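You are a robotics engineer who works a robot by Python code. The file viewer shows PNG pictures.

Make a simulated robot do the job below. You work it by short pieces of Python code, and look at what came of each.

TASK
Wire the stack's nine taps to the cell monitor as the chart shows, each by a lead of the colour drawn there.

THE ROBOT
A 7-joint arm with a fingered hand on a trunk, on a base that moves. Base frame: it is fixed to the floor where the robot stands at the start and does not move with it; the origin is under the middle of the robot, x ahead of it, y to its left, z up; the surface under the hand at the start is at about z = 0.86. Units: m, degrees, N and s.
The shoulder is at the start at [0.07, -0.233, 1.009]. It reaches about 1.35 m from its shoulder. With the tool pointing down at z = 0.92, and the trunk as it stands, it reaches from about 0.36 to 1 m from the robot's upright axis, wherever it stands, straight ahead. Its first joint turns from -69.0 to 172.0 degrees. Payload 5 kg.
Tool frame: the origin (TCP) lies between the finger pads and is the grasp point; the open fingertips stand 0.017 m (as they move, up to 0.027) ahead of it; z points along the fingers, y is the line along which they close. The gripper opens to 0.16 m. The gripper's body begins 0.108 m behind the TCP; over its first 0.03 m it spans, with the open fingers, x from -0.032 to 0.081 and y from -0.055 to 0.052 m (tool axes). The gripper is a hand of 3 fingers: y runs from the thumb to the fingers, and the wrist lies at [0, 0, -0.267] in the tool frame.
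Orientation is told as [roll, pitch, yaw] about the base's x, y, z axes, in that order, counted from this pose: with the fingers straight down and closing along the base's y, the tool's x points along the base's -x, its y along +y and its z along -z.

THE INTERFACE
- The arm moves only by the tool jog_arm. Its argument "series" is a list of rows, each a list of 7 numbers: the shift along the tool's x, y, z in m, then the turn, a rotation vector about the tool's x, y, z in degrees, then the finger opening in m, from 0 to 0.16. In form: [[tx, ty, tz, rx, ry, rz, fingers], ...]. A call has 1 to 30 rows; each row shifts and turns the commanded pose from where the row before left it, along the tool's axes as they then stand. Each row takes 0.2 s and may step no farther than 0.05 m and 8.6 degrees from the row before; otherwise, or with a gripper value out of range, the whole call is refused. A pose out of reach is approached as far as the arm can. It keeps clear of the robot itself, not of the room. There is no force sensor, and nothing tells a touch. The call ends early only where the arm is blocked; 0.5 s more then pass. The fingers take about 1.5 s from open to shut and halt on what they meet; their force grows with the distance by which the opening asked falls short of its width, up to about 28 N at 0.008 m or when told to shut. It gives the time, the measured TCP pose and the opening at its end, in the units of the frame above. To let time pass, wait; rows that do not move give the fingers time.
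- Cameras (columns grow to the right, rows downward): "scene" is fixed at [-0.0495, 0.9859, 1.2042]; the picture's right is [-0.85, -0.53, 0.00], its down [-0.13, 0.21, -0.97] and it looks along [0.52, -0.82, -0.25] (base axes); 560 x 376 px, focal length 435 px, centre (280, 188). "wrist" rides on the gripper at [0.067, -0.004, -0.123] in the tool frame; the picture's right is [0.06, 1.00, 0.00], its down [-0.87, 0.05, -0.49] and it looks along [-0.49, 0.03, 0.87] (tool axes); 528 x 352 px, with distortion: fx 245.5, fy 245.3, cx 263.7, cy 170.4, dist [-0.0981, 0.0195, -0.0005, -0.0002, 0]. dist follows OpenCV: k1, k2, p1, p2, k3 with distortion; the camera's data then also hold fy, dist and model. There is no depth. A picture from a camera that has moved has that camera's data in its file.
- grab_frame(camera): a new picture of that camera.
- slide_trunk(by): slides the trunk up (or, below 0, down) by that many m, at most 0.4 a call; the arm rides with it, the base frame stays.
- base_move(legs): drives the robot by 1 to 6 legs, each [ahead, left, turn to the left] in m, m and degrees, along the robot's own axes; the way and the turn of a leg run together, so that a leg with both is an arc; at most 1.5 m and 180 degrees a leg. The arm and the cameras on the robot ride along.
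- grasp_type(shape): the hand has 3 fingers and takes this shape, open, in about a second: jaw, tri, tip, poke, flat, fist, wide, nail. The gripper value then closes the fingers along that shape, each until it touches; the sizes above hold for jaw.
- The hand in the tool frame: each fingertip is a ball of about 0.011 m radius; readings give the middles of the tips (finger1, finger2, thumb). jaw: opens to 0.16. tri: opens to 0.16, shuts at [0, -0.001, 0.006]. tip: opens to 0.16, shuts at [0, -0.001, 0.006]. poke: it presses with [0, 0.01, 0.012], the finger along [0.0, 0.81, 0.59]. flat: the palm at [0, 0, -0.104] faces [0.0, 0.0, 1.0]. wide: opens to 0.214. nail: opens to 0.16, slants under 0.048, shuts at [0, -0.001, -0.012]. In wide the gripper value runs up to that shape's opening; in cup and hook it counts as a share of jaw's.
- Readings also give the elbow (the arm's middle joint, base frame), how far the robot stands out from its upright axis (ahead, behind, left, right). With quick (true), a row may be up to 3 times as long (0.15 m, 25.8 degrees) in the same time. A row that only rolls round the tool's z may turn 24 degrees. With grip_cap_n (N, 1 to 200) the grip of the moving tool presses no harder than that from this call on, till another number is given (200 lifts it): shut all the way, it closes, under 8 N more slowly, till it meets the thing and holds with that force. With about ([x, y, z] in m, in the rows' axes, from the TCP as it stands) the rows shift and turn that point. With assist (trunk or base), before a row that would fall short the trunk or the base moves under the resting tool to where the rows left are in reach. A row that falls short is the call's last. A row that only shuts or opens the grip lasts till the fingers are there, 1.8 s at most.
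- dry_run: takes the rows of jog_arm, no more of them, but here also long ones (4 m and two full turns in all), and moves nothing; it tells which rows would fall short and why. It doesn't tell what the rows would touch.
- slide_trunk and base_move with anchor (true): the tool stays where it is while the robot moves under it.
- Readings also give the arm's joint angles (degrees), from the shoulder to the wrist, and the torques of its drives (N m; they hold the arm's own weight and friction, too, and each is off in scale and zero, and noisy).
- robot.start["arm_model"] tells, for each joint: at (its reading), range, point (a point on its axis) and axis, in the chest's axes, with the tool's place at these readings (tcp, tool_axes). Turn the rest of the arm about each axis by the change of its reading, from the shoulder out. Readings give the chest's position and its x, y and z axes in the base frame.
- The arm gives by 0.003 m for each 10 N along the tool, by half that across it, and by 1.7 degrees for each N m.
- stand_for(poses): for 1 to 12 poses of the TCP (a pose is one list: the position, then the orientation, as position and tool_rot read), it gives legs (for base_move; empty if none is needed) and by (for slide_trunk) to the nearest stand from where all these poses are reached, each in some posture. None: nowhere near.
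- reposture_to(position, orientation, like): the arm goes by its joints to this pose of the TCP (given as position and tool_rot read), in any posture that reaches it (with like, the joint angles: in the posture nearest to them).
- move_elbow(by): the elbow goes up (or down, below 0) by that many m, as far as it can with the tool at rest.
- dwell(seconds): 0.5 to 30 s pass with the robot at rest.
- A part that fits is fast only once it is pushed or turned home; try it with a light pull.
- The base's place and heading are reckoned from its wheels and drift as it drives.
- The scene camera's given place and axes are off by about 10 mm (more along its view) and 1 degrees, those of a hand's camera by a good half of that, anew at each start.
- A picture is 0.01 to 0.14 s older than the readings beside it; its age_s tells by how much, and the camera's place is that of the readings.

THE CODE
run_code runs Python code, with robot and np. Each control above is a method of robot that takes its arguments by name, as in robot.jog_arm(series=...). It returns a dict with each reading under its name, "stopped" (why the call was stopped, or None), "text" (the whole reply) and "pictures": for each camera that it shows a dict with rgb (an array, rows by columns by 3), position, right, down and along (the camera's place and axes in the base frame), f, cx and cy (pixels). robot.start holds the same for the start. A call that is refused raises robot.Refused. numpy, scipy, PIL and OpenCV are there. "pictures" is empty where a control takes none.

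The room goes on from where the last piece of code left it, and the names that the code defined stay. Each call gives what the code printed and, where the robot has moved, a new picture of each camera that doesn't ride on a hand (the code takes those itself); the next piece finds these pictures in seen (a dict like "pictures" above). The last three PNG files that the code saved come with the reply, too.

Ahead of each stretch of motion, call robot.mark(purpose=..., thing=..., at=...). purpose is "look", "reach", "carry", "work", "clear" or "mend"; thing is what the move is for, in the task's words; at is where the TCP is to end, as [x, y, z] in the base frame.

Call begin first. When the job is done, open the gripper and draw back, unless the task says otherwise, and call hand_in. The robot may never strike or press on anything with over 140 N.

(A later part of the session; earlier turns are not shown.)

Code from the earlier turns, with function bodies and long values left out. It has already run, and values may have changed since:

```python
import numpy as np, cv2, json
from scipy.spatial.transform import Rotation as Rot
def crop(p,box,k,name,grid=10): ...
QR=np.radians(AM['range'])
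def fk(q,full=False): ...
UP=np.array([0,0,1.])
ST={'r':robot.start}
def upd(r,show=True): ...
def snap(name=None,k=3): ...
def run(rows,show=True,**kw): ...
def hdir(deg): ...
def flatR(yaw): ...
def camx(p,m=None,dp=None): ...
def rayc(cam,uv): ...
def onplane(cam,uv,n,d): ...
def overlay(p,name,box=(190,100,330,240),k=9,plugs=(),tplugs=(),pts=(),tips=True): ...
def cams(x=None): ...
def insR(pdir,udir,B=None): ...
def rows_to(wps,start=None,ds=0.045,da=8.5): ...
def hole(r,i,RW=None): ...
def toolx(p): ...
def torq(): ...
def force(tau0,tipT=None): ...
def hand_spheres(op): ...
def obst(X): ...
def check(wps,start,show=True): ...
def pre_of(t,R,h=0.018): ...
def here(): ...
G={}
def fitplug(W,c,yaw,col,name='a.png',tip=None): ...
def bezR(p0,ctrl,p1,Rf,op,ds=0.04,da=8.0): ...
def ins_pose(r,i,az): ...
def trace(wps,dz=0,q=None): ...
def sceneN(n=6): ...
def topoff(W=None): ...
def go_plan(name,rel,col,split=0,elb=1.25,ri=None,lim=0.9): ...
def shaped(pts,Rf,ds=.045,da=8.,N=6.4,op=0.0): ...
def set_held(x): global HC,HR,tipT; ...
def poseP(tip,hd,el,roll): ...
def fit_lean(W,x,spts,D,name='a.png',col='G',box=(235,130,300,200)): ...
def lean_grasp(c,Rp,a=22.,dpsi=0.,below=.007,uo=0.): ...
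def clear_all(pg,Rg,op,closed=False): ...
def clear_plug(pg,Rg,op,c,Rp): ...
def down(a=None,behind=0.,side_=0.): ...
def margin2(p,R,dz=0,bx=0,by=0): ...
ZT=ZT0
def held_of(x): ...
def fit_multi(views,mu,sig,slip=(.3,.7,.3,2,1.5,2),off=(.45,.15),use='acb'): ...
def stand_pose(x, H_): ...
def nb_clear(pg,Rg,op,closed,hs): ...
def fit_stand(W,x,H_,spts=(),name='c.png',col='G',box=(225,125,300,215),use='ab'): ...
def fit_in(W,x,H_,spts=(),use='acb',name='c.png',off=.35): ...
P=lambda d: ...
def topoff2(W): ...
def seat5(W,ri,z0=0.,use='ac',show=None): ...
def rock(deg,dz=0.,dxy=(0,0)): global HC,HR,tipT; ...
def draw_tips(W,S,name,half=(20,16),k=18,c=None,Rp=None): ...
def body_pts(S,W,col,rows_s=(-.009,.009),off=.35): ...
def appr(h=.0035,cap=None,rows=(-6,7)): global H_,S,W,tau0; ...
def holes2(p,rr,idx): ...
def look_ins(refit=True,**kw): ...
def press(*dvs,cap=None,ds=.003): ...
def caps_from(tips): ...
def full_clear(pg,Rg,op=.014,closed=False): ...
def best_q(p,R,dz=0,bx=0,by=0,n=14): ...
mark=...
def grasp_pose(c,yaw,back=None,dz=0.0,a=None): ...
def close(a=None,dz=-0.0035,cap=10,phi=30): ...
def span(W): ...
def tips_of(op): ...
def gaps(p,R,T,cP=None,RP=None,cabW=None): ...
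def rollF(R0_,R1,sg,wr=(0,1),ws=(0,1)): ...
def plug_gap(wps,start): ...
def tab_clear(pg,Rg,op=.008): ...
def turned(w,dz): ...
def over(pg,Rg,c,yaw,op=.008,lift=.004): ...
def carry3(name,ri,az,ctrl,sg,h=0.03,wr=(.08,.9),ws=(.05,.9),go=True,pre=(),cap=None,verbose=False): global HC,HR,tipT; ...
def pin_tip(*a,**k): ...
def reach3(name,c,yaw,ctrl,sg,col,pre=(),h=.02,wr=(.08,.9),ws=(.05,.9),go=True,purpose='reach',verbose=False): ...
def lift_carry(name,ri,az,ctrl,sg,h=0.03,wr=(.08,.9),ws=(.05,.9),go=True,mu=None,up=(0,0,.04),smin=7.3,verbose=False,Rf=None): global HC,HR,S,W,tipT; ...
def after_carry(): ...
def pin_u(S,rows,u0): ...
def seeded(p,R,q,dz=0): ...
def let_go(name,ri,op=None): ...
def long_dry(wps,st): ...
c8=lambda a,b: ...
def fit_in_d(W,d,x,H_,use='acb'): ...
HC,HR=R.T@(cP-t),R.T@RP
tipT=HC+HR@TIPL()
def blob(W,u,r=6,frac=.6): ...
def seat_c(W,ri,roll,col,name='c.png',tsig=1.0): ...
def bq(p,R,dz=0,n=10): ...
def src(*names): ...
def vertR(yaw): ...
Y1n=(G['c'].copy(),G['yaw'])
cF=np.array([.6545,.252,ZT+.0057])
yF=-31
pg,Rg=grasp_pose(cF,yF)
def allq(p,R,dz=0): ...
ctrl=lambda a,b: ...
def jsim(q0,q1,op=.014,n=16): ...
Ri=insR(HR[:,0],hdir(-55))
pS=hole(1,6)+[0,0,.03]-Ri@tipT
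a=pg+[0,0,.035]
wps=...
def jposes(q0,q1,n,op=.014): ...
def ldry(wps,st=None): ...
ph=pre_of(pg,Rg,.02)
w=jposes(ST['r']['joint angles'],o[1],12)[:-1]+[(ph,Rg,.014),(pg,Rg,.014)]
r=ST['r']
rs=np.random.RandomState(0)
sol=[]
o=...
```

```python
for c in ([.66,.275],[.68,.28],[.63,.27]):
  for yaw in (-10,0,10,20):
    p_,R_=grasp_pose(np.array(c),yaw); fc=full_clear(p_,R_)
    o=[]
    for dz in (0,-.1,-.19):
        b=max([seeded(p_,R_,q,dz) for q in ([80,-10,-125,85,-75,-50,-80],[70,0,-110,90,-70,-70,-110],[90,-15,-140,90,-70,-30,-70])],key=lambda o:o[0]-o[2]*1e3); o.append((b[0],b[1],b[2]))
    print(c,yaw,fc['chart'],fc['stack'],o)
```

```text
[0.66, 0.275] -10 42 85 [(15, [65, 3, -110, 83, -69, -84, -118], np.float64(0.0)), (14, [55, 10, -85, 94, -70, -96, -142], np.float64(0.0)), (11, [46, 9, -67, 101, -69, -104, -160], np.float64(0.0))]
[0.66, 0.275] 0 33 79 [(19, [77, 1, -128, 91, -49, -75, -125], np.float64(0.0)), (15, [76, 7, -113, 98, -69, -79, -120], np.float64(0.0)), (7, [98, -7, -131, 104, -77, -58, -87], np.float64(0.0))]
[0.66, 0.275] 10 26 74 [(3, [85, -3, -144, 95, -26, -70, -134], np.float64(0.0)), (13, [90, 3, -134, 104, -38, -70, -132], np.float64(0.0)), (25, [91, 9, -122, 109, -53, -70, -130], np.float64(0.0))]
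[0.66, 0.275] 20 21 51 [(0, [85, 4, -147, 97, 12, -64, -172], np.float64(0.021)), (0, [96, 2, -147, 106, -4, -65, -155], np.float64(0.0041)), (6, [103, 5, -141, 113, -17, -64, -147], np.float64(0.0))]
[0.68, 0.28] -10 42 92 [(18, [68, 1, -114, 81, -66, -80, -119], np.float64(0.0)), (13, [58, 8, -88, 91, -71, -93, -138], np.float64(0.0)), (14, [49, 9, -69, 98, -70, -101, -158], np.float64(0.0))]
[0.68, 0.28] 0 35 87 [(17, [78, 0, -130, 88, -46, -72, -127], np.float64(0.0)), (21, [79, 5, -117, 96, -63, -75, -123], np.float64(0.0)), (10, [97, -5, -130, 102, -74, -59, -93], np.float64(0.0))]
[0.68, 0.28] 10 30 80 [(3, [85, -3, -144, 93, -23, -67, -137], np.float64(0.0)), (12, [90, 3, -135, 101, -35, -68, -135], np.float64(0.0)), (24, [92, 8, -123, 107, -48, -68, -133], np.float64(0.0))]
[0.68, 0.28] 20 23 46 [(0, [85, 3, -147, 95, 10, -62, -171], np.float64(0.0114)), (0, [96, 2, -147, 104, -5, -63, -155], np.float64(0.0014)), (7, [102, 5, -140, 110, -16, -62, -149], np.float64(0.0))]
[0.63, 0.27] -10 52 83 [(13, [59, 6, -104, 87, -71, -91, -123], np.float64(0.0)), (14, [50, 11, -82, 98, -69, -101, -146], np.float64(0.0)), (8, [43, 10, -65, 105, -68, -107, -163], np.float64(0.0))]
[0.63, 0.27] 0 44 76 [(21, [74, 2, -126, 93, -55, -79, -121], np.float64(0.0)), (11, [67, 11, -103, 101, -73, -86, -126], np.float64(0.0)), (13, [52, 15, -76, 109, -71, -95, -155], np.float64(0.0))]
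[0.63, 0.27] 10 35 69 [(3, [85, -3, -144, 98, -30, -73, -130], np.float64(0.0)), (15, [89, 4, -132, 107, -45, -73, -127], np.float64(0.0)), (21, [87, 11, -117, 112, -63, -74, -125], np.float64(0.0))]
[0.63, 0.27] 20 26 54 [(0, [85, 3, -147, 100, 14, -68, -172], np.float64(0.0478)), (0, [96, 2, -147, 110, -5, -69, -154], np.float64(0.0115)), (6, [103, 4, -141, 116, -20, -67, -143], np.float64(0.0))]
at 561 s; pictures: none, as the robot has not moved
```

```python
PS={'Y1f':grasp_pose(np.array([.68,.28]),8),'Y1n':grasp_pose(Y1n[0],191),'Y1n170':grasp_pose(Y1n[0],170),'G1':grasp_pose(np.array([.252,.339]),183),'Rf':grasp_pose(np.array([.792,.349]),11),'B2f':grasp_pose(np.array([.74,.526]),8),
'G':ins_pose(1,6,-55),'H':ins_pose(1,7,-55),'J':ins_pose(1,8,-55),'5':ins_pose(0,4,-118),'6':ins_pose(0,5,-118),'7':ins_pose(0,6,-172),'9':ins_pose(0,8,-118)}
for k,(p_,R_) in PS.items(): print(k,[bq(p_,R_,dz) for dz in(0,-.1,-.19)])
```

```text
Y1f [(41, [48, 18, -100, 91, 39, -63, 116]), (43, [53, 20, -98, 101, 37, -71, 114]), (36, [57, 22, -93, 108, 26, -78, 121])]
Y1n [(14, [79, 0, -132, 84, -70, 51, 32]), (17, [87, 3, -130, 95, -67, 54, 39]), (17, [94, 6, -126, 102, -67, 57, 44])]
Y1n170 [(22, [74, 16, -122, 90, -62, 45, 49]), (22, [80, 20, -118, 100, -62, 47, 56]), (22, [86, 23, -114, 107, -62, 50, 63])]
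G1 [(15, [75, -8, -126, 72, -68, 55, 41]), (18, [82, -4, -121, 84, -66, 56, 50]), (19, [88, -1, -116, 91, -65, 58, 56])]
Rf [(33, [49, 10, -91, 75, 19, -53, 125]), (36, [52, 13, -86, 85, 14, -61, 125]), (38, [55, 15, -81, 92, 4, -67, 130])]
B2f [(15, [44, -8, -88, 60, 32, -57, 112]), (18, [51, -5, -90, 72, 27, -68, 118]), (20, [57, -3, -88, 80, 14, -75, 127])]
G [(27, [82, 61, -115, 107, -57, 19, -113]), (21, [91, 65, -114, 114, -63, 23, -109]), (18, [111, 64, -129, 118, -61, 30, -104])]
H [(25, [83, 63, -116, 105, -59, 21, -117]), (19, [92, 67, -116, 111, -65, 24, -113]), (18, [112, 66, -129, 116, -64, 31, -109])]
J [(24, [84, 65, -117, 102, -60, 23, -121]), (18, [102, 66, -129, 109, -61, 28, -116]), (17, [112, 68, -130, 113, -67, 32, -114])]
5 [(35, [70, 60, -91, 109, -45, -4, -52]), (30, [88, 62, -102, 114, -46, 1, -44]), (27, [95, 63, -101, 117, -52, 5, -39])]
6 [(36, [79, 62, -104, 108, -39, 1, -52]), (32, [78, 65, -90, 112, -52, 2, -49]), (29, [96, 66, -101, 115, -52, 8, -42])]
7 [(24, [86, 60, -116, 120, -38, -37, 5]), (19, [96, 62, -114, 125, -49, -32, 14]), (16, [105, 62, -113, 128, -58, -25, 20])]
9 [(42, [81, 67, -105, 102, -40, 9, -60]), (36, [89, 70, -104, 106, -48, 11, -56]), (30, [108, 70, -117, 109, -49, 16, -51])]
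at 561 s; pictures: none, as the robot has not moved
```

```python
st=here(); Rv=vertR(149); pp=np.r_[cF[:2],ZT+.045]+Rv[:,1]*.004
wps=bezR(st[0],[st[0]+[.08,.06,.04],pp+[-.03,.03,.10]],pp,rollF(st[1],Rv,0,(.05,.8)),.022,da=8.3)
check(wps,st); trace(wps); rows=rows_to(wps,start=st,ds=.0499,da=8.59)
d=ldry(wps+[(np.r_[cF[:2],ZT],Rv,.022),(np.array([.675,.278,ZT+.01]),vertR(186),0)]); print(d)
if 'every row' in d:
    mark('reach','far plug of the second yellow lead',np.r_[cF[:2],ZT]); r=run(rows); W=snap('b.png',2); S=sceneN(2); crop(S,(140,130,290,240),8,'a.png'); G['col']='Y'; fitplug(W,cF,yF,'Y','c.png')
```

```text
{'stack': (0.059, 'thP'), 'mon': (0.107, 'th'), 'chart': (0.026, 'thP'), 'table': (0.029, 'f1')} ik 0.0 [  83.    5. -113.   73.  -66.    0.  100.]
[0.31 0.21 0.96] [  89.   10. -118.  123.  -66.  -15.  106.] el [ 0.48 -0.14  1.49] 0.0
[0.34 0.23 0.97] [  90.   10. -116.  120.  -67.  -13.  107.] el [ 0.48 -0.14  1.5 ] 0.0
[0.38 0.24 0.98] [  91.   10. -115.  116.  -67.  -10.  108.] el [ 0.48 -0.14  1.51] 0.0
[0.41 0.25 0.98] [  91.   10. -114.  112.  -67.   -8.  109.] el [ 0.48 -0.14  1.51] 0.0
[0.45 0.26 0.98] [  91.    9. -114.  107.  -67.   -6.  109.] el [ 0.48 -0.13  1.51] 0.0
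[0.48 0.26 0.98] [  91.    9. -113.  102.  -67.   -4.  109.] el [ 0.48 -0.13  1.51] 0.0
[0.52 0.27 0.98] [  90.    8. -113.   97.  -67.   -2.  109.] el [ 0.48 -0.13  1.51] 0.0
[0.56 0.27 0.97] [  90.    8. -113.   92.  -67.   -1.  109.] el [ 0.48 -0.12  1.5 ] 0.0
[0.59 0.27 0.96] [  89.    7. -113.   86.  -67.    0.  109.] el [ 0.48 -0.11  1.49] 0.0
[0.62 0.27 0.95] [  87.    6. -113.   80.  -67.    1.  106.] el [ 0.48 -0.1   1.47] 0.0
[0.65 0.26 0.92] [  85.    5. -113.   75.  -66.    1.  102.] el [ 0.48 -0.09  1.46] 0.0
[0.66 0.26 0.91] [  84.    5. -113.   73.  -66.    1.  100.] el [ 0.48 -0.09  1.44] 0.0
every row is in reach
t 564.3 stop None p [0.6585, 0.2578, 0.9043] rot [-0.3, 0.0, -30.9] op 0.0227 q [85.3, 3.8, -116.1, 72.9, -63.5, 2.7, 101.6]
plug [0.6525 0.2555 0.8663] -28.9 66 rms 0.7 tip [255.6233 171.6333]
at 564 s; pictures: scene, b.png, a.png, c.png
```

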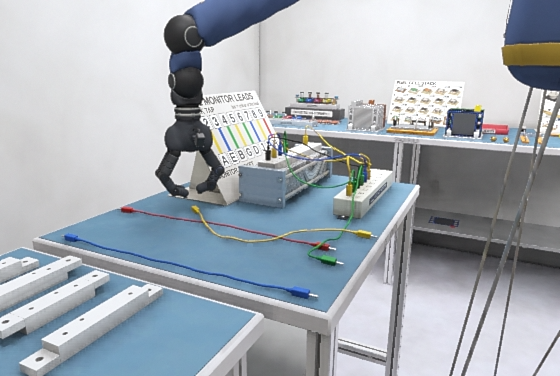

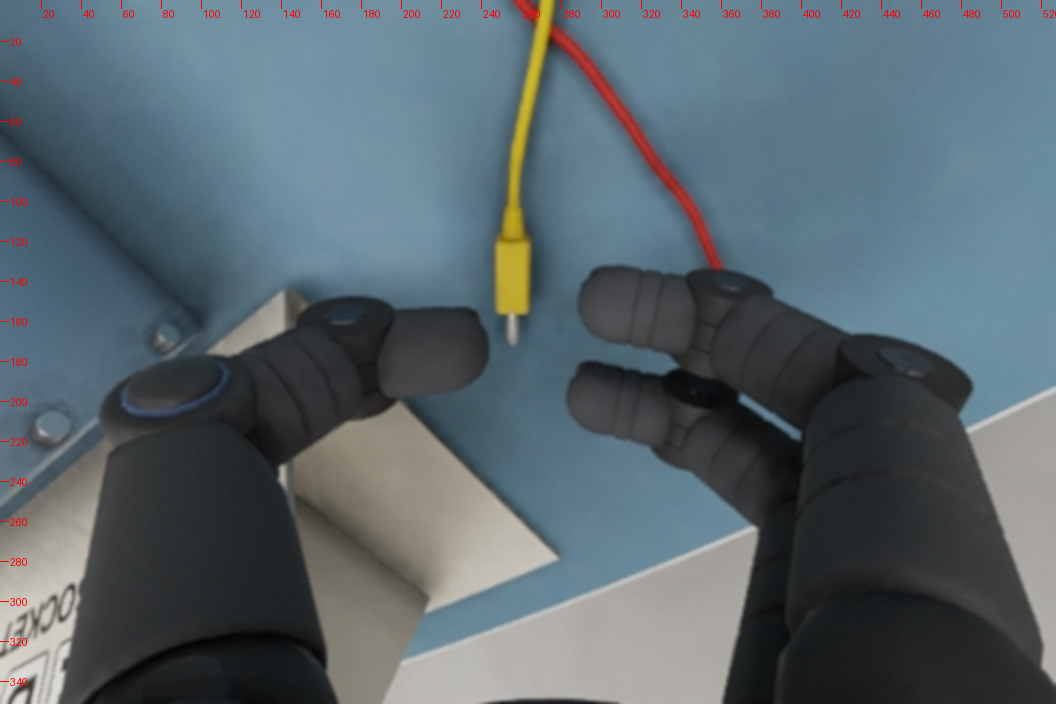

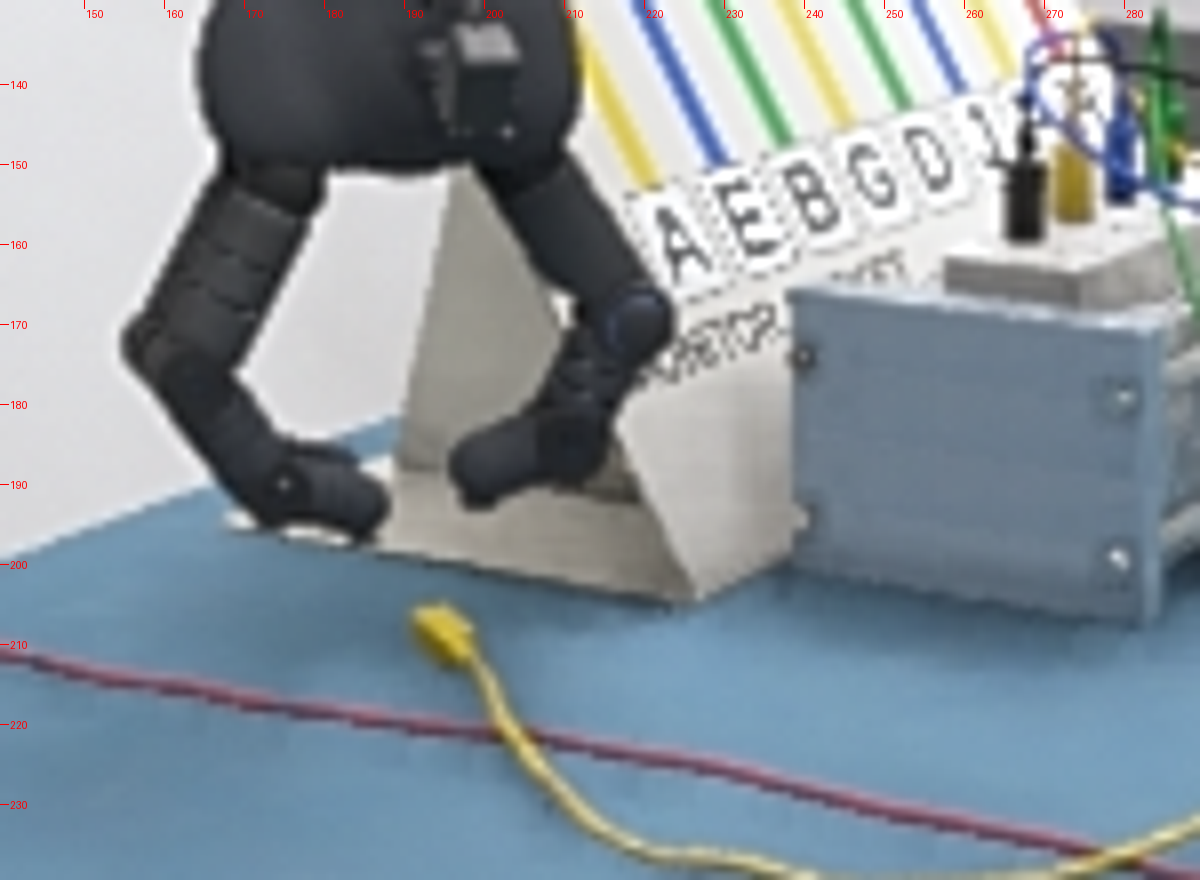

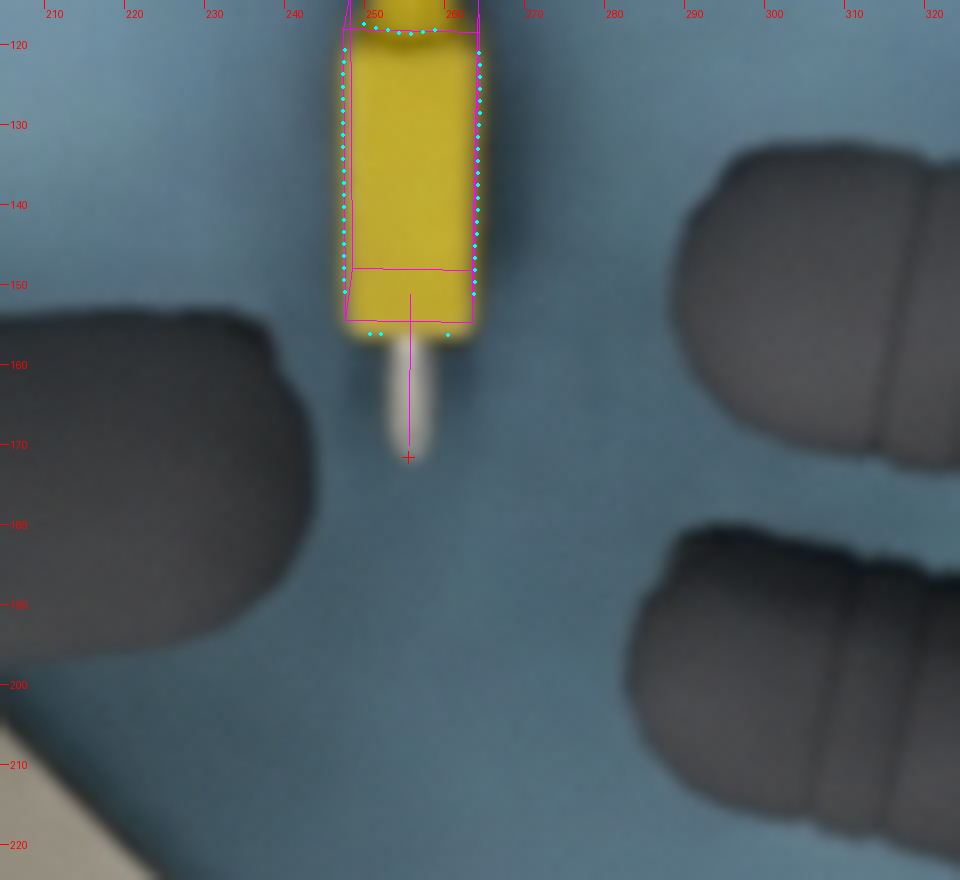

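```python
def tri2(W,uw,us):
    C=camx(W); d1=np.ravel(rayc(C,np.array(uw,float))); d2=np.ravel(rayc(cams(),np.array(us,float))); s=np.linalg.lstsq(np.c_[d1,-d2],cams()[0]-C[0],rcond=None)[0]; a,b=C[0]+d1*s[0],cams()[0]+d2*s[1]; return a,np.linalg.norm(a-b)
t,R=toolx(W)
for uw,us in(((85,194),(218,169)),((172,157),(211,185)),((142,146),(227,204.5))):
    X,e=tri2(W,uw,us); print(X.round(3),((X-t)@R).round(3),round(e,4))
def nail_clear(p,R,op=.008):
    d=(.022-op)/2; ch=np.array([(0,-.023+d,-.013,.011),(0,-.047+d,-.022,.013),(0,-.079+d*.8,-.058,.0165),(0,-.045,-.11,.018)]); S_=np.concatenate([np.linspace(a,b,6) for a,b in zip(ch,ch[1:])]); H=hand_spheres(op); S_=np.r_[S_,H[H[:,2]<-.1]]
    return {k:round(float((v-S_[:,3]).min())*1e3) for k,v in obst(p+S_[:,:3]@R.T).items() if k in('chart','stack')}
c0=G['c'].copy(); y0=G['yaw']+180; pg=np.r_[c0[:2],ZT-.0005]; Rv=vertR(y0); print(nail_clear(pg,Rv,.022))
pe=np.array([.675,.291,ZT+.001]); Re=vertR(185)
wps=bezR(pg+[0,0,.008],[pg+[0,.03,.014],pe+[0,0,.014]],pe+[0,0,.004],rollF(Rv,Re,0,(.25,.95)),0.0,ds=.02)
for w in wps: print(w[0].round(3),nail_clear(w[0],w[1]))
```

```text
[0.612 0.212 0.965] [ 0.017 -0.064 -0.06 ] 0.001
[0.624 0.226 0.925] [ 0.013 -0.046 -0.021] 0.0004
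[0.621 0.173 0.862] [-0.012 -0.093  0.043] 0.0004
{'stack': 40, 'chart': 11}
[0.653 0.265 0.87 ] {'stack': 54, 'chart': 21}
[0.656 0.274 0.872] {'stack': 60, 'chart': 17}
[0.66  0.281 0.873] {'stack': 66, 'chart': 15}
[0.666 0.286 0.873] {'stack': 76, 'chart': 17}
[0.673 0.29  0.87 ] {'stack': 87, 'chart': 24}
[0.675 0.291 0.866] {'stack': 91, 'chart': 29}
at 564 s; pictures: none, as the robot has not moved
```

```python
t,R=here(); G['t0']=torq(); pg=np.r_[c0[:2],ZT-.0005]+Rv[:,1]*.001
r=run(rows_to([(pg+[0,0,.012],Rv,.022,.02),(pg+[0,0,.003],Rv,.022,.01),(pg,Rv,.022),(pg,Rv,.022),(pg,Rv,0.0)],start=(t,R)),grip_cap_n=5); print(force(G['t0']).round(1),r['fingertips'])
W=snap('b.png',2)
```

```text
t 566.8 stop None p [0.6527, 0.2583, 0.8612] rot [0.3, -0.1, -29.1] op 0.0066 q [82.9, 3.3, -118.1, 71.5, -60.5, 1.4, 99.3]
[0.4 0.2 0.5] [[0.0155, 0.0132, -0.0113], [-0.0154, 0.0133, -0.0122], [-0.0002, -0.0165, -0.014]]
at 567 s; pictures: scene, b.png
```

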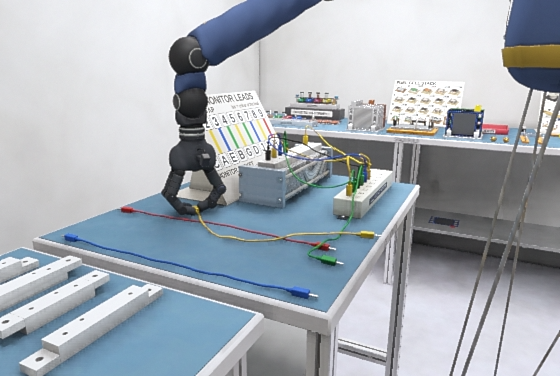

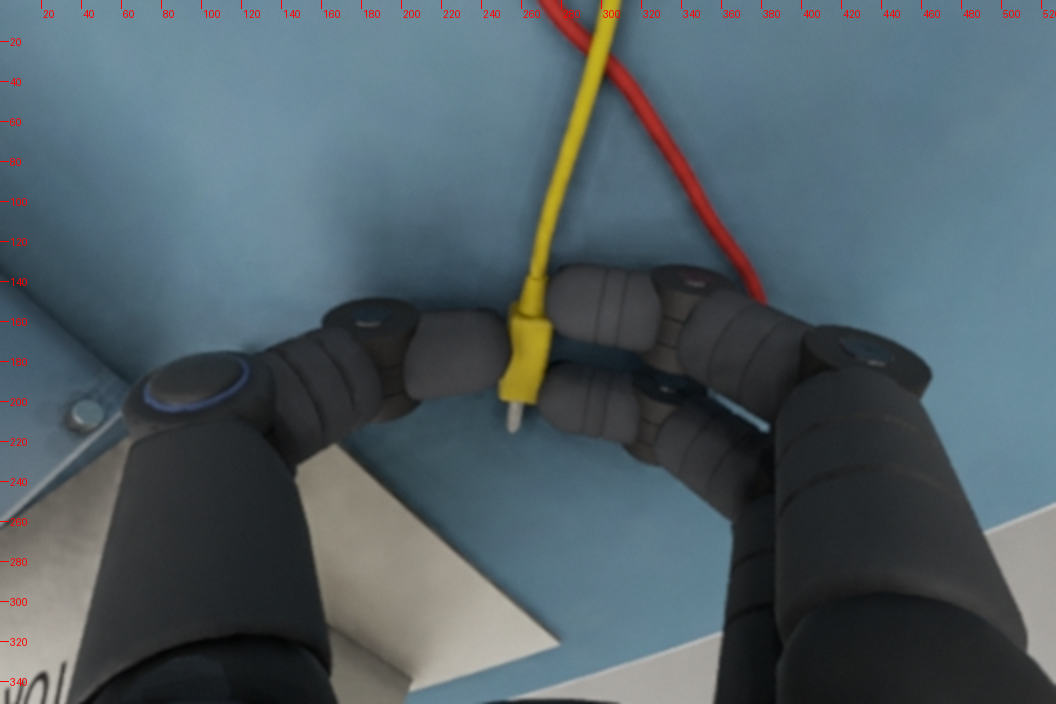

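```python
t,R=here(); Re=vertR(188); pe=np.array([.675,.292,t[2]+.001]); mark('carry','far plug of the second yellow lead, turned for the grasp',pe)
wps=[(t+[0,.002,.008],R,0.0,.0085)]+bezR(t+[0,.002,.008],[t+[0,.03,.016],pe+[0,0,.016]],pe+[0,0,.004],rollF(R,Re,0,(.25,.95)),0.0,ds=.02)+[(pe,Re,0.0)]
r=run(rows_to(wps,start=(t,R),da=8.59)); Wq=snap()
mark('clear','far plug of the second yellow lead',pe+[-.06,.03,.11])
pu=pe+[-.07,.035,.10]
r=run(rows_to([(pe,Re,.024),(pe+[0,.002,.02],Re,.024,.021),(pe+[-.02,.015,.055],Re,.024,.048),(pe+[-.05,.028,.085],Re,.024,.048),(pu,Re,.024,.048)],start=(pe,Re)),grip_cap_n=200)
W=snap('b.png',2); S=sceneN(2); crop(S,(110,160,390,310),6,'a.png'); crop(Wq,(0,0,528,352),2,'c.png')
```

```text
t 569.2 stop None p [0.6751, 0.2947, 0.86] rot [0.1, -0.3, 8.2] op 0.0065 q [86.2, -3.5, -126.7, 65.7, -54.5, 10.1, 65.5]
t 571.5 stop None p [0.6031, 0.3271, 0.9575] rot [0.1, -0.3, 8.2] op 0.0226 q [92.9, -1.3, -120.5, 81.2, -60.0, 6.8, 75.4]
at 572 s; pictures: scene, b.png, a.png, c.png
```

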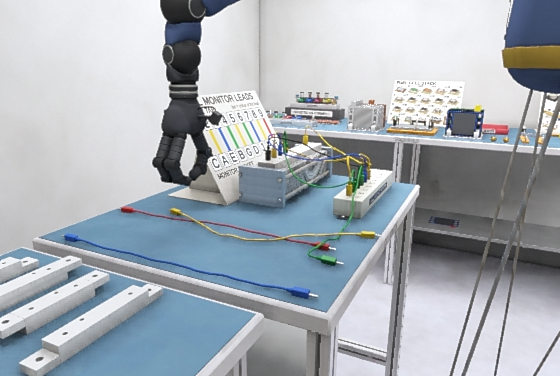

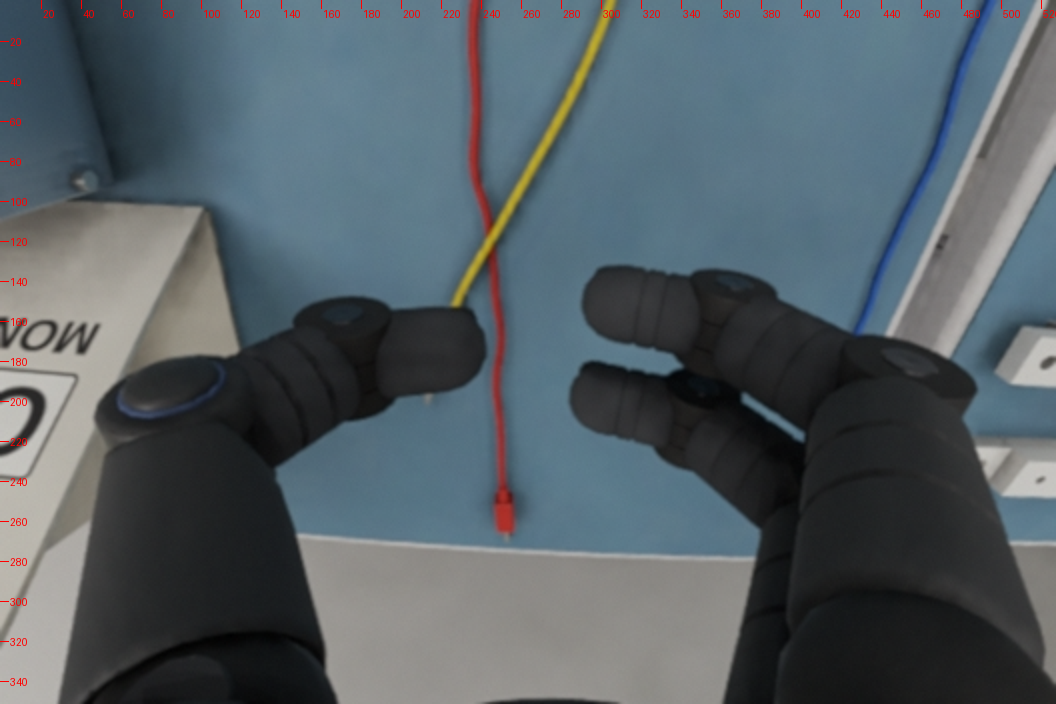

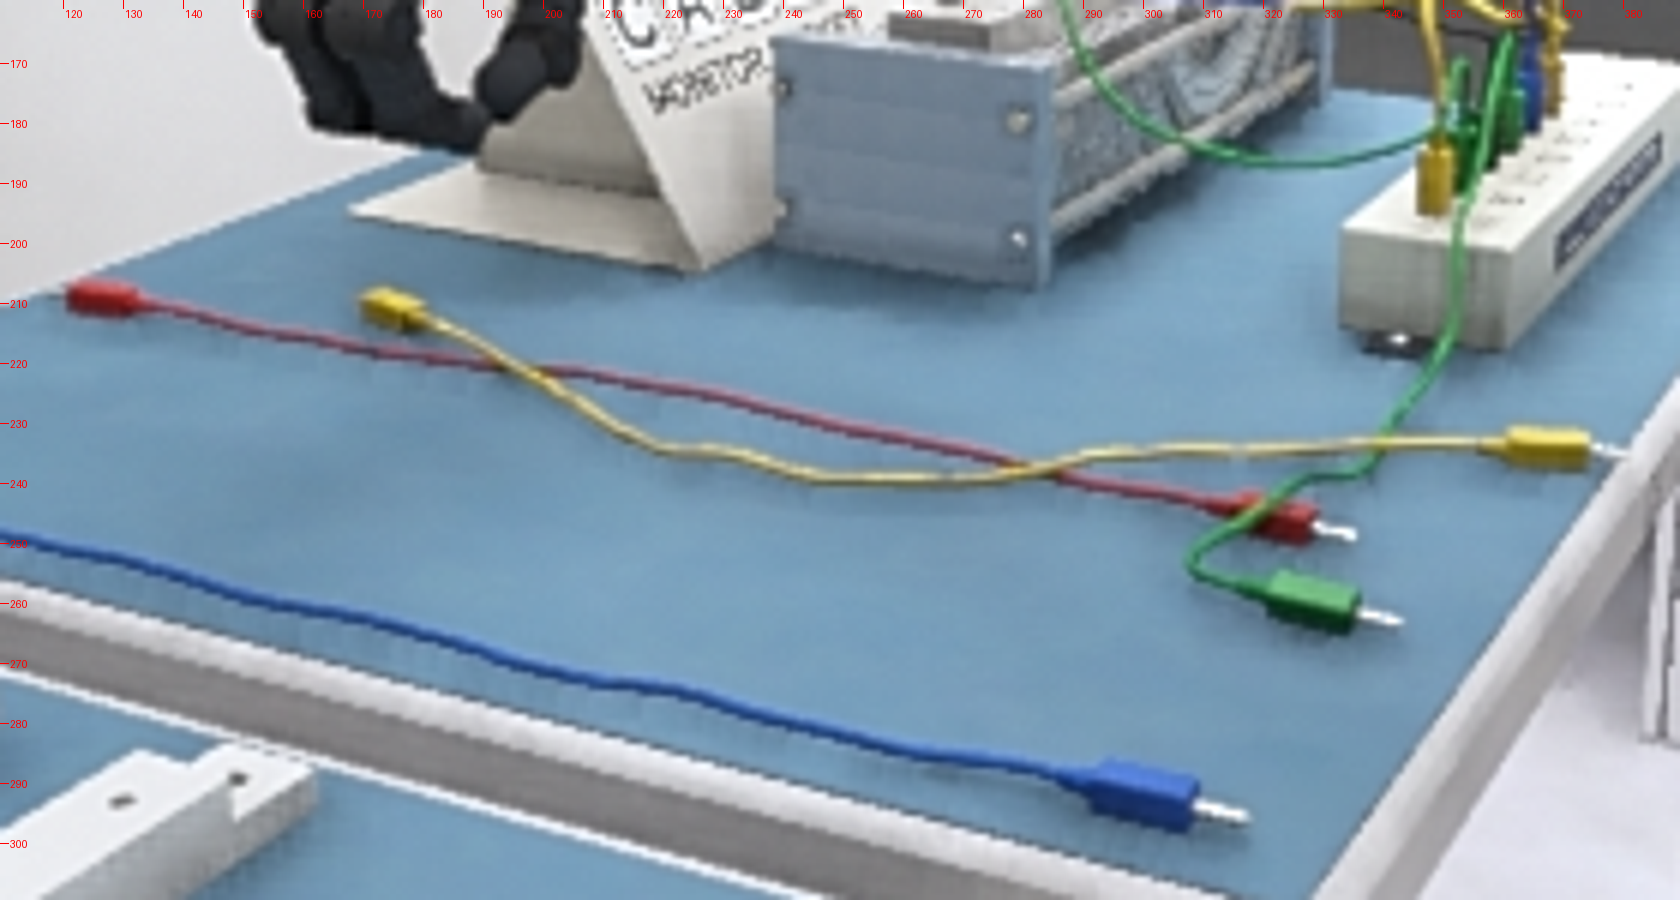

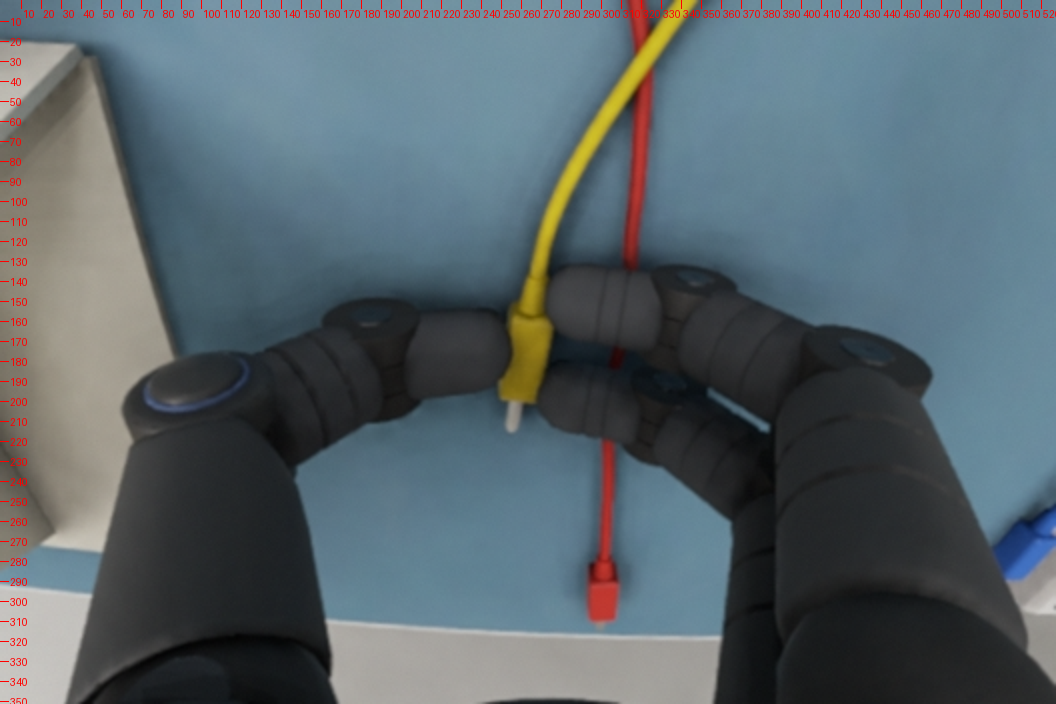

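```python
C=camx(W); P_=onplane(C,[(213.7,200.8),(228,152),(237,135)],UP,ZT+.0055); print(P_.round(4)); d=P_[0]-P_[1]; yF=np.degrees(np.arctan2(d[1],d[0]))+2; print(yF)
cF=P_[0]-hdir(yF)*.0285; print(cF,onplane(cams(),[(174.2,210.8)],UP,ZT+.0057)); cF[2]=ZT+.0057
ctrl=lambda a,b:[a+[-.05,.0,.08],b+[-.10,.0,.14]]
reach3('far plug of the second yellow lead',cF,yF,ctrl,-1,'Y',go=False,verbose=True,wr=(0,.85),ws=(.3,.95))
```

```text
[[0.709  0.2911 0.8661]
 [0.6465 0.2991 0.8661]
 [0.627  0.3052 0.8661]]
-5.293505933455732
[0.6806 0.2938 0.8661] [0.6865 0.2914 0.8663]
{'stack': (0.104, 'f2P'), 'mon': (0.229, 'j6'), 'chart': (0.06, 'f2P'), 'table': (0.02, 'thP')} ik 0.0 [  74.   -3. -122.   85.  -69.  -74. -109.]
plug gap (0.151, 18) at grasp {'stack': 103, 'mon': 205, 'chart': 52, 'plugs': 160}
28 every row is in reach
[0.6  0.33 0.96] [  92.   -1. -120.   81.  -61.    7.   71.] el [ 0.48 -0.03  1.52] 0.0
[0.6  0.33 0.97] [  93.   -1. -119.   82.  -61.    6.   63.] el [ 0.48 -0.04  1.53] 0.0
[0.6  0.33 0.97] [  93.   -0. -119.   83.  -62.    6.   55.] el [ 0.48 -0.04  1.53] 0.0
[0.59 0.33 0.98] [  94.   -0. -119.   84.  -62.    6.   48.] el [ 0.48 -0.04  1.53] 0.0
[0.59 0.33 0.99] [  94.    0. -118.   85.  -62.    6.   40.] el [ 0.48 -0.04  1.54] 0.0
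[0.58 0.32 0.99] [  95.    0. -118.   86.  -62.    6.   33.] el [ 0.48 -0.05  1.54] 0.0
[0.58 0.32 1.  ] [  95.    1. -118.   87.  -62.    7.   25.] el [ 0.48 -0.05  1.55] 0.0
[0.58 0.32 1.01] [  96.    1. -118.   88.  -62.    7.   18.] el [ 0.48 -0.05  1.56] 0.0
[0.57 0.32 1.01] [  96.    1. -118.   89.  -62.    7.   10.] el [ 0.48 -0.05  1.56] 0.0
[0.58 0.32 1.01] [  97.    1. -118.   90.  -62.    4.    3.] el [ 0.48 -0.06  1.56] 0.0
[0.58 0.31 1.  ] [  97.    1. -119.   91.  -61.    0.   -3.] el [ 0.48 -0.05  1.56] 0.0
[0.59 0.31 1.  ] [  96.    1. -120.   92.  -61.   -4.  -10.] el [ 0.48 -0.05  1.56] 0.0
[0.59 0.31 0.99] [  96.    1. -120.   93.  -61.   -7.  -16.] el [ 0.48 -0.05  1.56] 0.0
[0.6  0.31 0.99] [  96.    1. -120.   94.  -61.  -11.  -23.] el [ 0.48 -0.05  1.55] 0.0
[0.6  0.31 0.98] [  95.    0. -121.   94.  -61.  -15.  -29.] el [ 0.48 -0.04  1.55] 0.0
[0.6  0.31 0.98] [  95.   -0. -121.   95.  -62.  -19.  -36.] el [ 0.48 -0.04  1.54] 0.0
[0.61 0.31 0.97] [  94.   -1. -122.   95.  -62.  -23.  -42.] el [ 0.48 -0.04  1.53] 0.0
[0.61 0.31 0.97] [  93.   -1. -122.   95.  -63.  -26.  -49.] el [ 0.48 -0.03  1.53] 0.0
[0.62 0.31 0.96] [  92.   -2. -123.   95.  -63.  -30.  -56.] el [ 0.48 -0.03  1.52] 0.0
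[0.62 0.31 0.96] [  91.   -2. -123.   95.  -64.  -34.  -62.] el [ 0.48 -0.02  1.51] 0.0
[0.62 0.31 0.95] [  90.   -3. -124.   95.  -65.  -38.  -69.] el [ 0.48 -0.02  1.49] 0.0
[0.63 0.31 0.94] [  89.   -3. -124.   94.  -66.  -42.  -75.] el [ 0.48 -0.01  1.48] 0.0
[0.63 0.31 0.94] [  88.   -4. -125.   94.  -67.  -46.  -82.] el [ 0.48 -0.01  1.47] 0.0
[0.64 0.31 0.93] [  86.   -4. -125.   93.  -68.  -49.  -88.] el [ 0.48 -0.    1.46] 0.0
[0.64 0.31 0.93] [  85.   -5. -126.   92.  -69.  -53.  -95.] el [0.48 0.   1.44] 0.0
[0.64 0.31 0.92] [  83.   -5. -126.   91.  -70.  -57. -101.] el [0.47 0.01 1.43] 0.0
[0.65 0.31 0.91] [  79.   -6. -127.   87.  -73.  -67.  -99.] el [0.46 0.02 1.39] 0.0
[0.66 0.31 0.9 ] [  76.   -5. -126.   84.  -70.  -71. -104.] el [0.46 0.01 1.36] 0.0
at 572 s; pictures: scene
```

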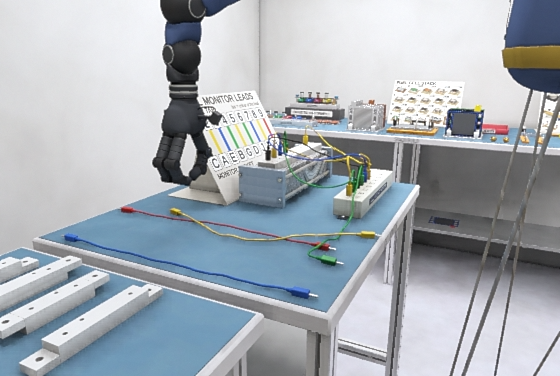

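```python
mark('reach','far plug of the second yellow lead',grasp_pose(cF,yF)[0])
r=upd(robot.grasp_type(shape='jaw')); print(r['fingertips']); W=snap()
ctrl=lambda a,b:[a+[.0,.005,.05],b+[-.06,.005,.09]]
W=reach3('far plug of the second yellow lead',cF,yF,ctrl,-1,'Y',wr=(0,.9),ws=(.25,.95))
```

```text
t 572.4 stop None p [0.6035, 0.327, 0.9577] rot [0.1, 0.0, 8.0] op 0.1585 q [92.9, -1.3, -120.5, 81.1, -60.1, 7.1, 75.2]
[[0.0153, 0.0879, 0.0063], [-0.015, 0.0887, 0.0071], [0.0002, -0.0897, 0.0043]]
{'stack': (0.105, 'f2P'), 'mon': (0.229, 'j6'), 'chart': (0.06, 'f2P'), 'table': (0.02, 'thP')} ik 0.0 [  73.   -2. -120.   85.  -68.  -75. -112.]
plug gap (0.156, 18) at grasp {'stack': 103, 'mon': 205, 'chart': 52, 'plugs': 160}
27 every row is in reach
t 578.3 stop None p [0.6647, 0.3084, 0.8999] rot [43.7, 47.4, -133.4] op 0.0143 q [77.3, -6.8, -126.9, 84.0, -72.4, -68.9, -101.1]
plug [0.6804 0.293  0.8663] -7.9 59 rms 0.27 tip [275.566 145.692]
at 578 s; pictures: scene, b.png, a.png
```

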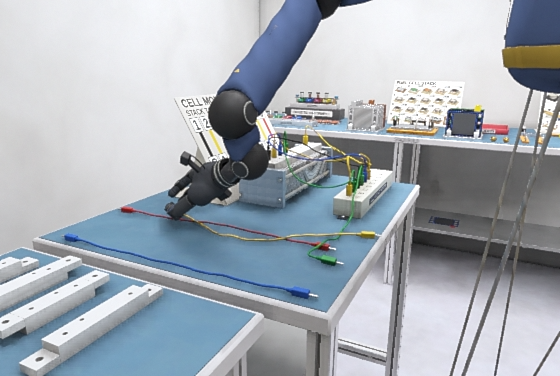

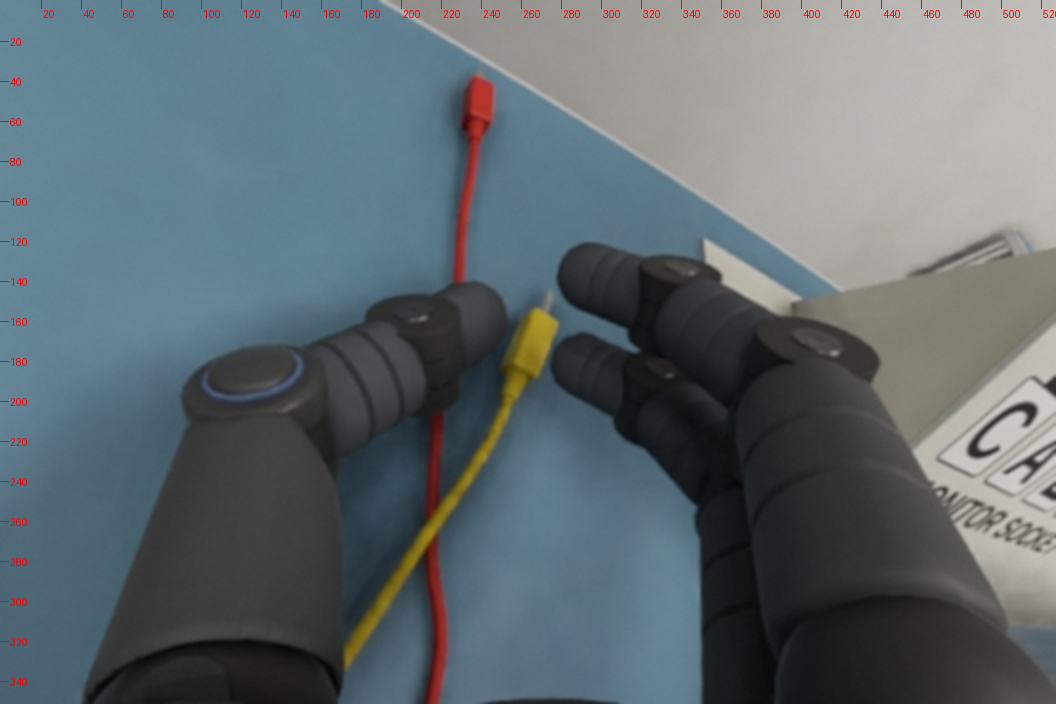

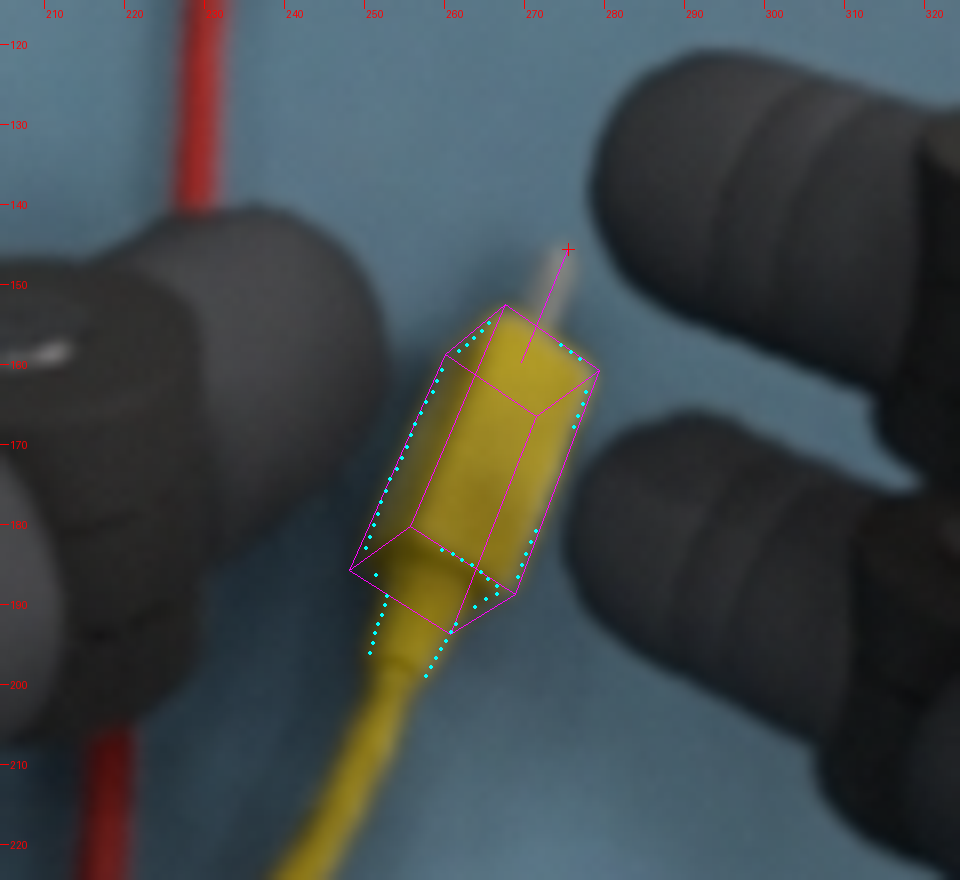

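```python
pg,Rg=grasp_pose(G['c'],G['yaw']); print(tab_clear(pg,Rg)); G['hc'],G['hR']=Rg.T@(G['c']-pg),Rg.T@flatR(G['yaw']); set_held(np.array([0,0,-2.5,-4,-1,2.]))
Ri=insR(HR[:,0],hdir(-55)); pS=hole(1,6)+[0,0,.03]-Ri@tipT
a=pg+[0,0,.035]
ctrlG=lambda a,b:[a+[-.07,.01,.15],np.array([.34,.20,1.24]),np.array([.22,-.12,1.16]),b+[-.01,-.005,.09]]
wps=bezR(a,ctrlG(a,pS),pS,rollF(Rg,Ri,0,(.05,.85),(.0,.8)),0.0,da=8.3)
q=trace(wps); print(len(wps),ldry([(pg,Rg,.01),(a,Rg,0.)]+wps))
for w in wps: x=w[0]+w[1]@(HC-HR[:,0]*.025); print(x.round(3),round(np.linalg.norm(x-[.272,.184,.865]),3))
```

```text
([36.0, 14.0, 0.3], {'th': -6, 'thD': -2, 'thP': 2, 'thM': 22, 'f1': 21, 'f1D': 35, 'f1P': 57, 'f1M': 71, 'f2': -2, 'f2D': 13, 'f2P': 35, 'f2M': 49, 'palm': 51, 'box': 59, 'cam': 104, 'w': 89, 'j6': 99})
[0.66 0.3  0.93] [  77.   -3. -121.   87.  -77.  -69. -101.] el [ 0.46 -0.01  1.38] 0.0
[0.64 0.3  0.96] [  79.    0. -116.   94.  -79.  -66. -100.] el [ 0.47 -0.04  1.4 ] 0.0
[0.62 0.29 0.99] [  81.    3. -114.  100.  -81.  -61.  -96.] el [ 0.48 -0.07  1.42] 0.0
[0.59 0.28 1.02] [  85.    6. -112.  107.  -80.  -56.  -92.] el [ 0.48 -0.1   1.45] 0.0
[0.56 0.27 1.04] [  88.    9. -111.  113.  -78.  -50.  -89.] el [ 0.48 -0.13  1.48] 0.0
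[0.54 0.25 1.06] [  91.   12. -111.  118.  -76.  -45.  -87.] el [ 0.48 -0.16  1.51] 0.0
[0.51 0.23 1.08] [  93.   16. -110.  123.  -73.  -39.  -85.] el [ 0.47 -0.2   1.53] 0.0
[0.48 0.21 1.1 ] [  95.   21. -109.  127.  -70.  -34.  -84.] el [ 0.46 -0.24  1.55] 0.0
[0.46 0.18 1.11] [  96.   26. -107.  131.  -68.  -29.  -83.] el [ 0.44 -0.29  1.56] 0.0
[0.43 0.16 1.13] [  97.   31. -106.  134.  -65.  -23.  -83.] el [ 0.42 -0.34  1.56] 0.0
[0.41 0.13 1.13] [  97.   37. -105.  136.  -64.  -18.  -84.] el [ 0.39 -0.38  1.56] 0.0
[0.38 0.1  1.14] [  97.   43. -104.  138.  -62.  -11.  -85.] el [ 0.35 -0.43  1.56] 0.0
[0.36 0.06 1.14] [  96.   49. -104.  138.  -61.   -5.  -86.] el [ 0.32 -0.48  1.55] 0.0
[0.35 0.03 1.14] [  95.   55. -104.  138.  -61.    1.  -89.] el [ 0.27 -0.51  1.54] 0.0
[ 0.34 -0.01  1.13] [  94.   60. -104.  136.  -62.    8.  -92.] el [ 0.24 -0.54  1.53] 0.0
[ 0.33 -0.05  1.12] [  93.   63. -105.  133.  -63.   14.  -95.] el [ 0.21 -0.56  1.52] 0.0
[ 0.33 -0.08  1.11] [  91.   65. -105.  128.  -65.   20.  -99.] el [ 0.19 -0.57  1.51] 0.0
[ 0.33 -0.11  1.08] [  90.   67. -106.  124.  -66.   21. -101.] el [ 0.17 -0.58  1.51] 0.0
[ 0.34 -0.14  1.06] [  88.   68. -107.  120.  -66.   21. -104.] el [ 0.17 -0.58  1.5 ] 0.0
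[ 0.36 -0.16  1.03] [  85.   67. -107.  116.  -66.   21. -109.] el [ 0.17 -0.58  1.49] 0.0
[ 0.37 -0.16  0.99] [  83.   65. -108.  112.  -64.   20. -112.] el [ 0.19 -0.57  1.47] 0.0
[ 0.38 -0.17  0.97] [  81.   64. -107.  110.  -64.   19. -113.] el [ 0.19 -0.56  1.46] 0.0
22 every row is in reach
[0.646 0.295 0.917] 0.394
[0.624 0.293 0.95 ] 0.378
[0.599 0.287 0.981] 0.362
[0.572 0.278 1.009] 0.346
[0.544 0.265 1.035] 0.331
[0.516 0.25  1.059] 0.319
[0.488 0.231 1.08 ] 0.309
[0.461 0.21  1.099] 0.302
[0.434 0.186 1.115] 0.298
[0.409 0.159 1.129] 0.298
[0.385 0.13  1.139] 0.302
[0.364 0.099 1.147] 0.308
[0.345 0.066 1.15 ] 0.318
[0.33  0.031 1.15 ] 0.329
[ 0.319 -0.005  1.146] 0.342
[ 0.313 -0.041  1.137] 0.355
[ 0.313 -0.076  1.122] 0.368
[ 0.319 -0.108  1.101] 0.378
[ 0.33  -0.133  1.075] 0.385
[ 0.346 -0.151  1.044] 0.387
[ 0.361 -0.159  1.009] 0.382
[ 0.365 -0.159  0.99 ] 0.376
at 578 s; pictures: scene
```

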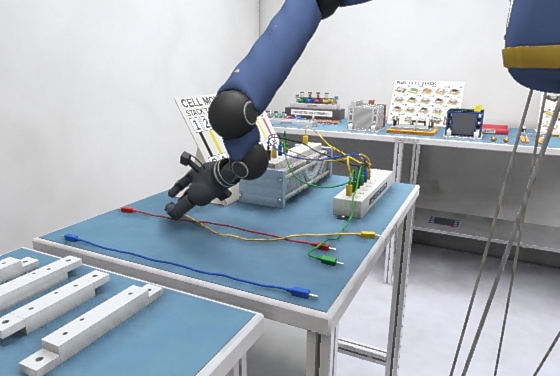

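```python
down()
```

```text
plug [0.6809 0.2938 0.8663] -7.8 58 rms 0.32 tip [271.4071 138.0664]
err (p,s,u) [ 0.1 -0.1 -0.3] F 1.7
at 579 s; pictures: scene, a.png
```

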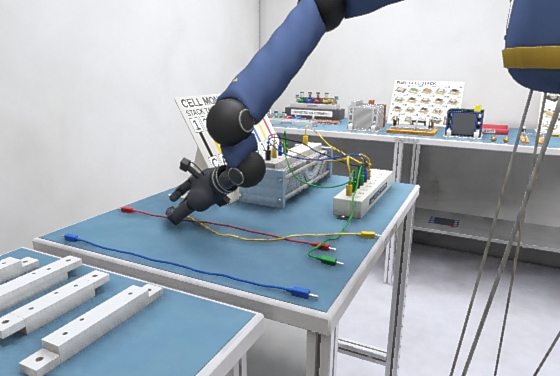

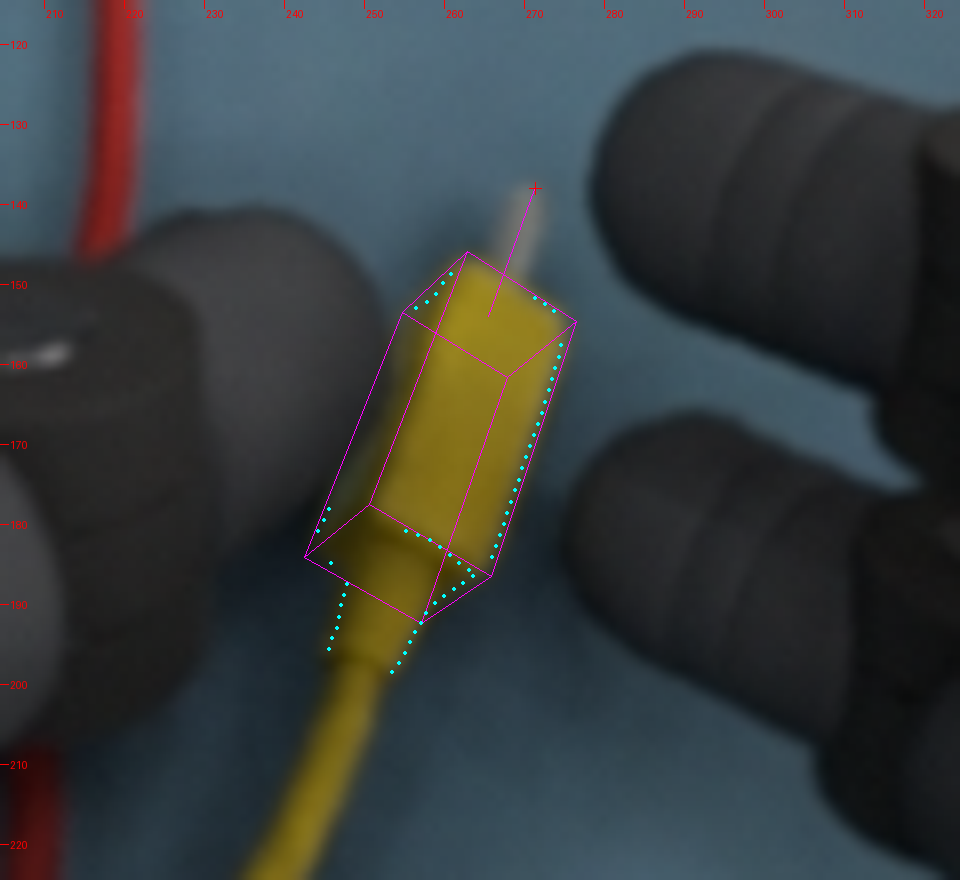

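```python
close(phi=32); print(span(G['Wc'])); overlay(G['Wc'],'a.png',box=(205,115,325,225),k=8,tips=False)
```

```text
closed 0.0083 [ 0.0146  0.0079  0.0039 -0.016   0.015   0.0057 -0.0006 -0.0108  0.0016] gap 30.3 F 23.5 h f1 f2 th [29.9  9.5 11.1] unmoved plug (p,s,u) [  8.1  -7.  -11.6]
tips from the plug [[3.3, 7.8, 24.2], [-5.8, -14.3, 3.8], [-9.7, 15.7, 5.4]]
([265.19, 274.8], 9.61)
at 581 s; pictures: scene, a.png
```

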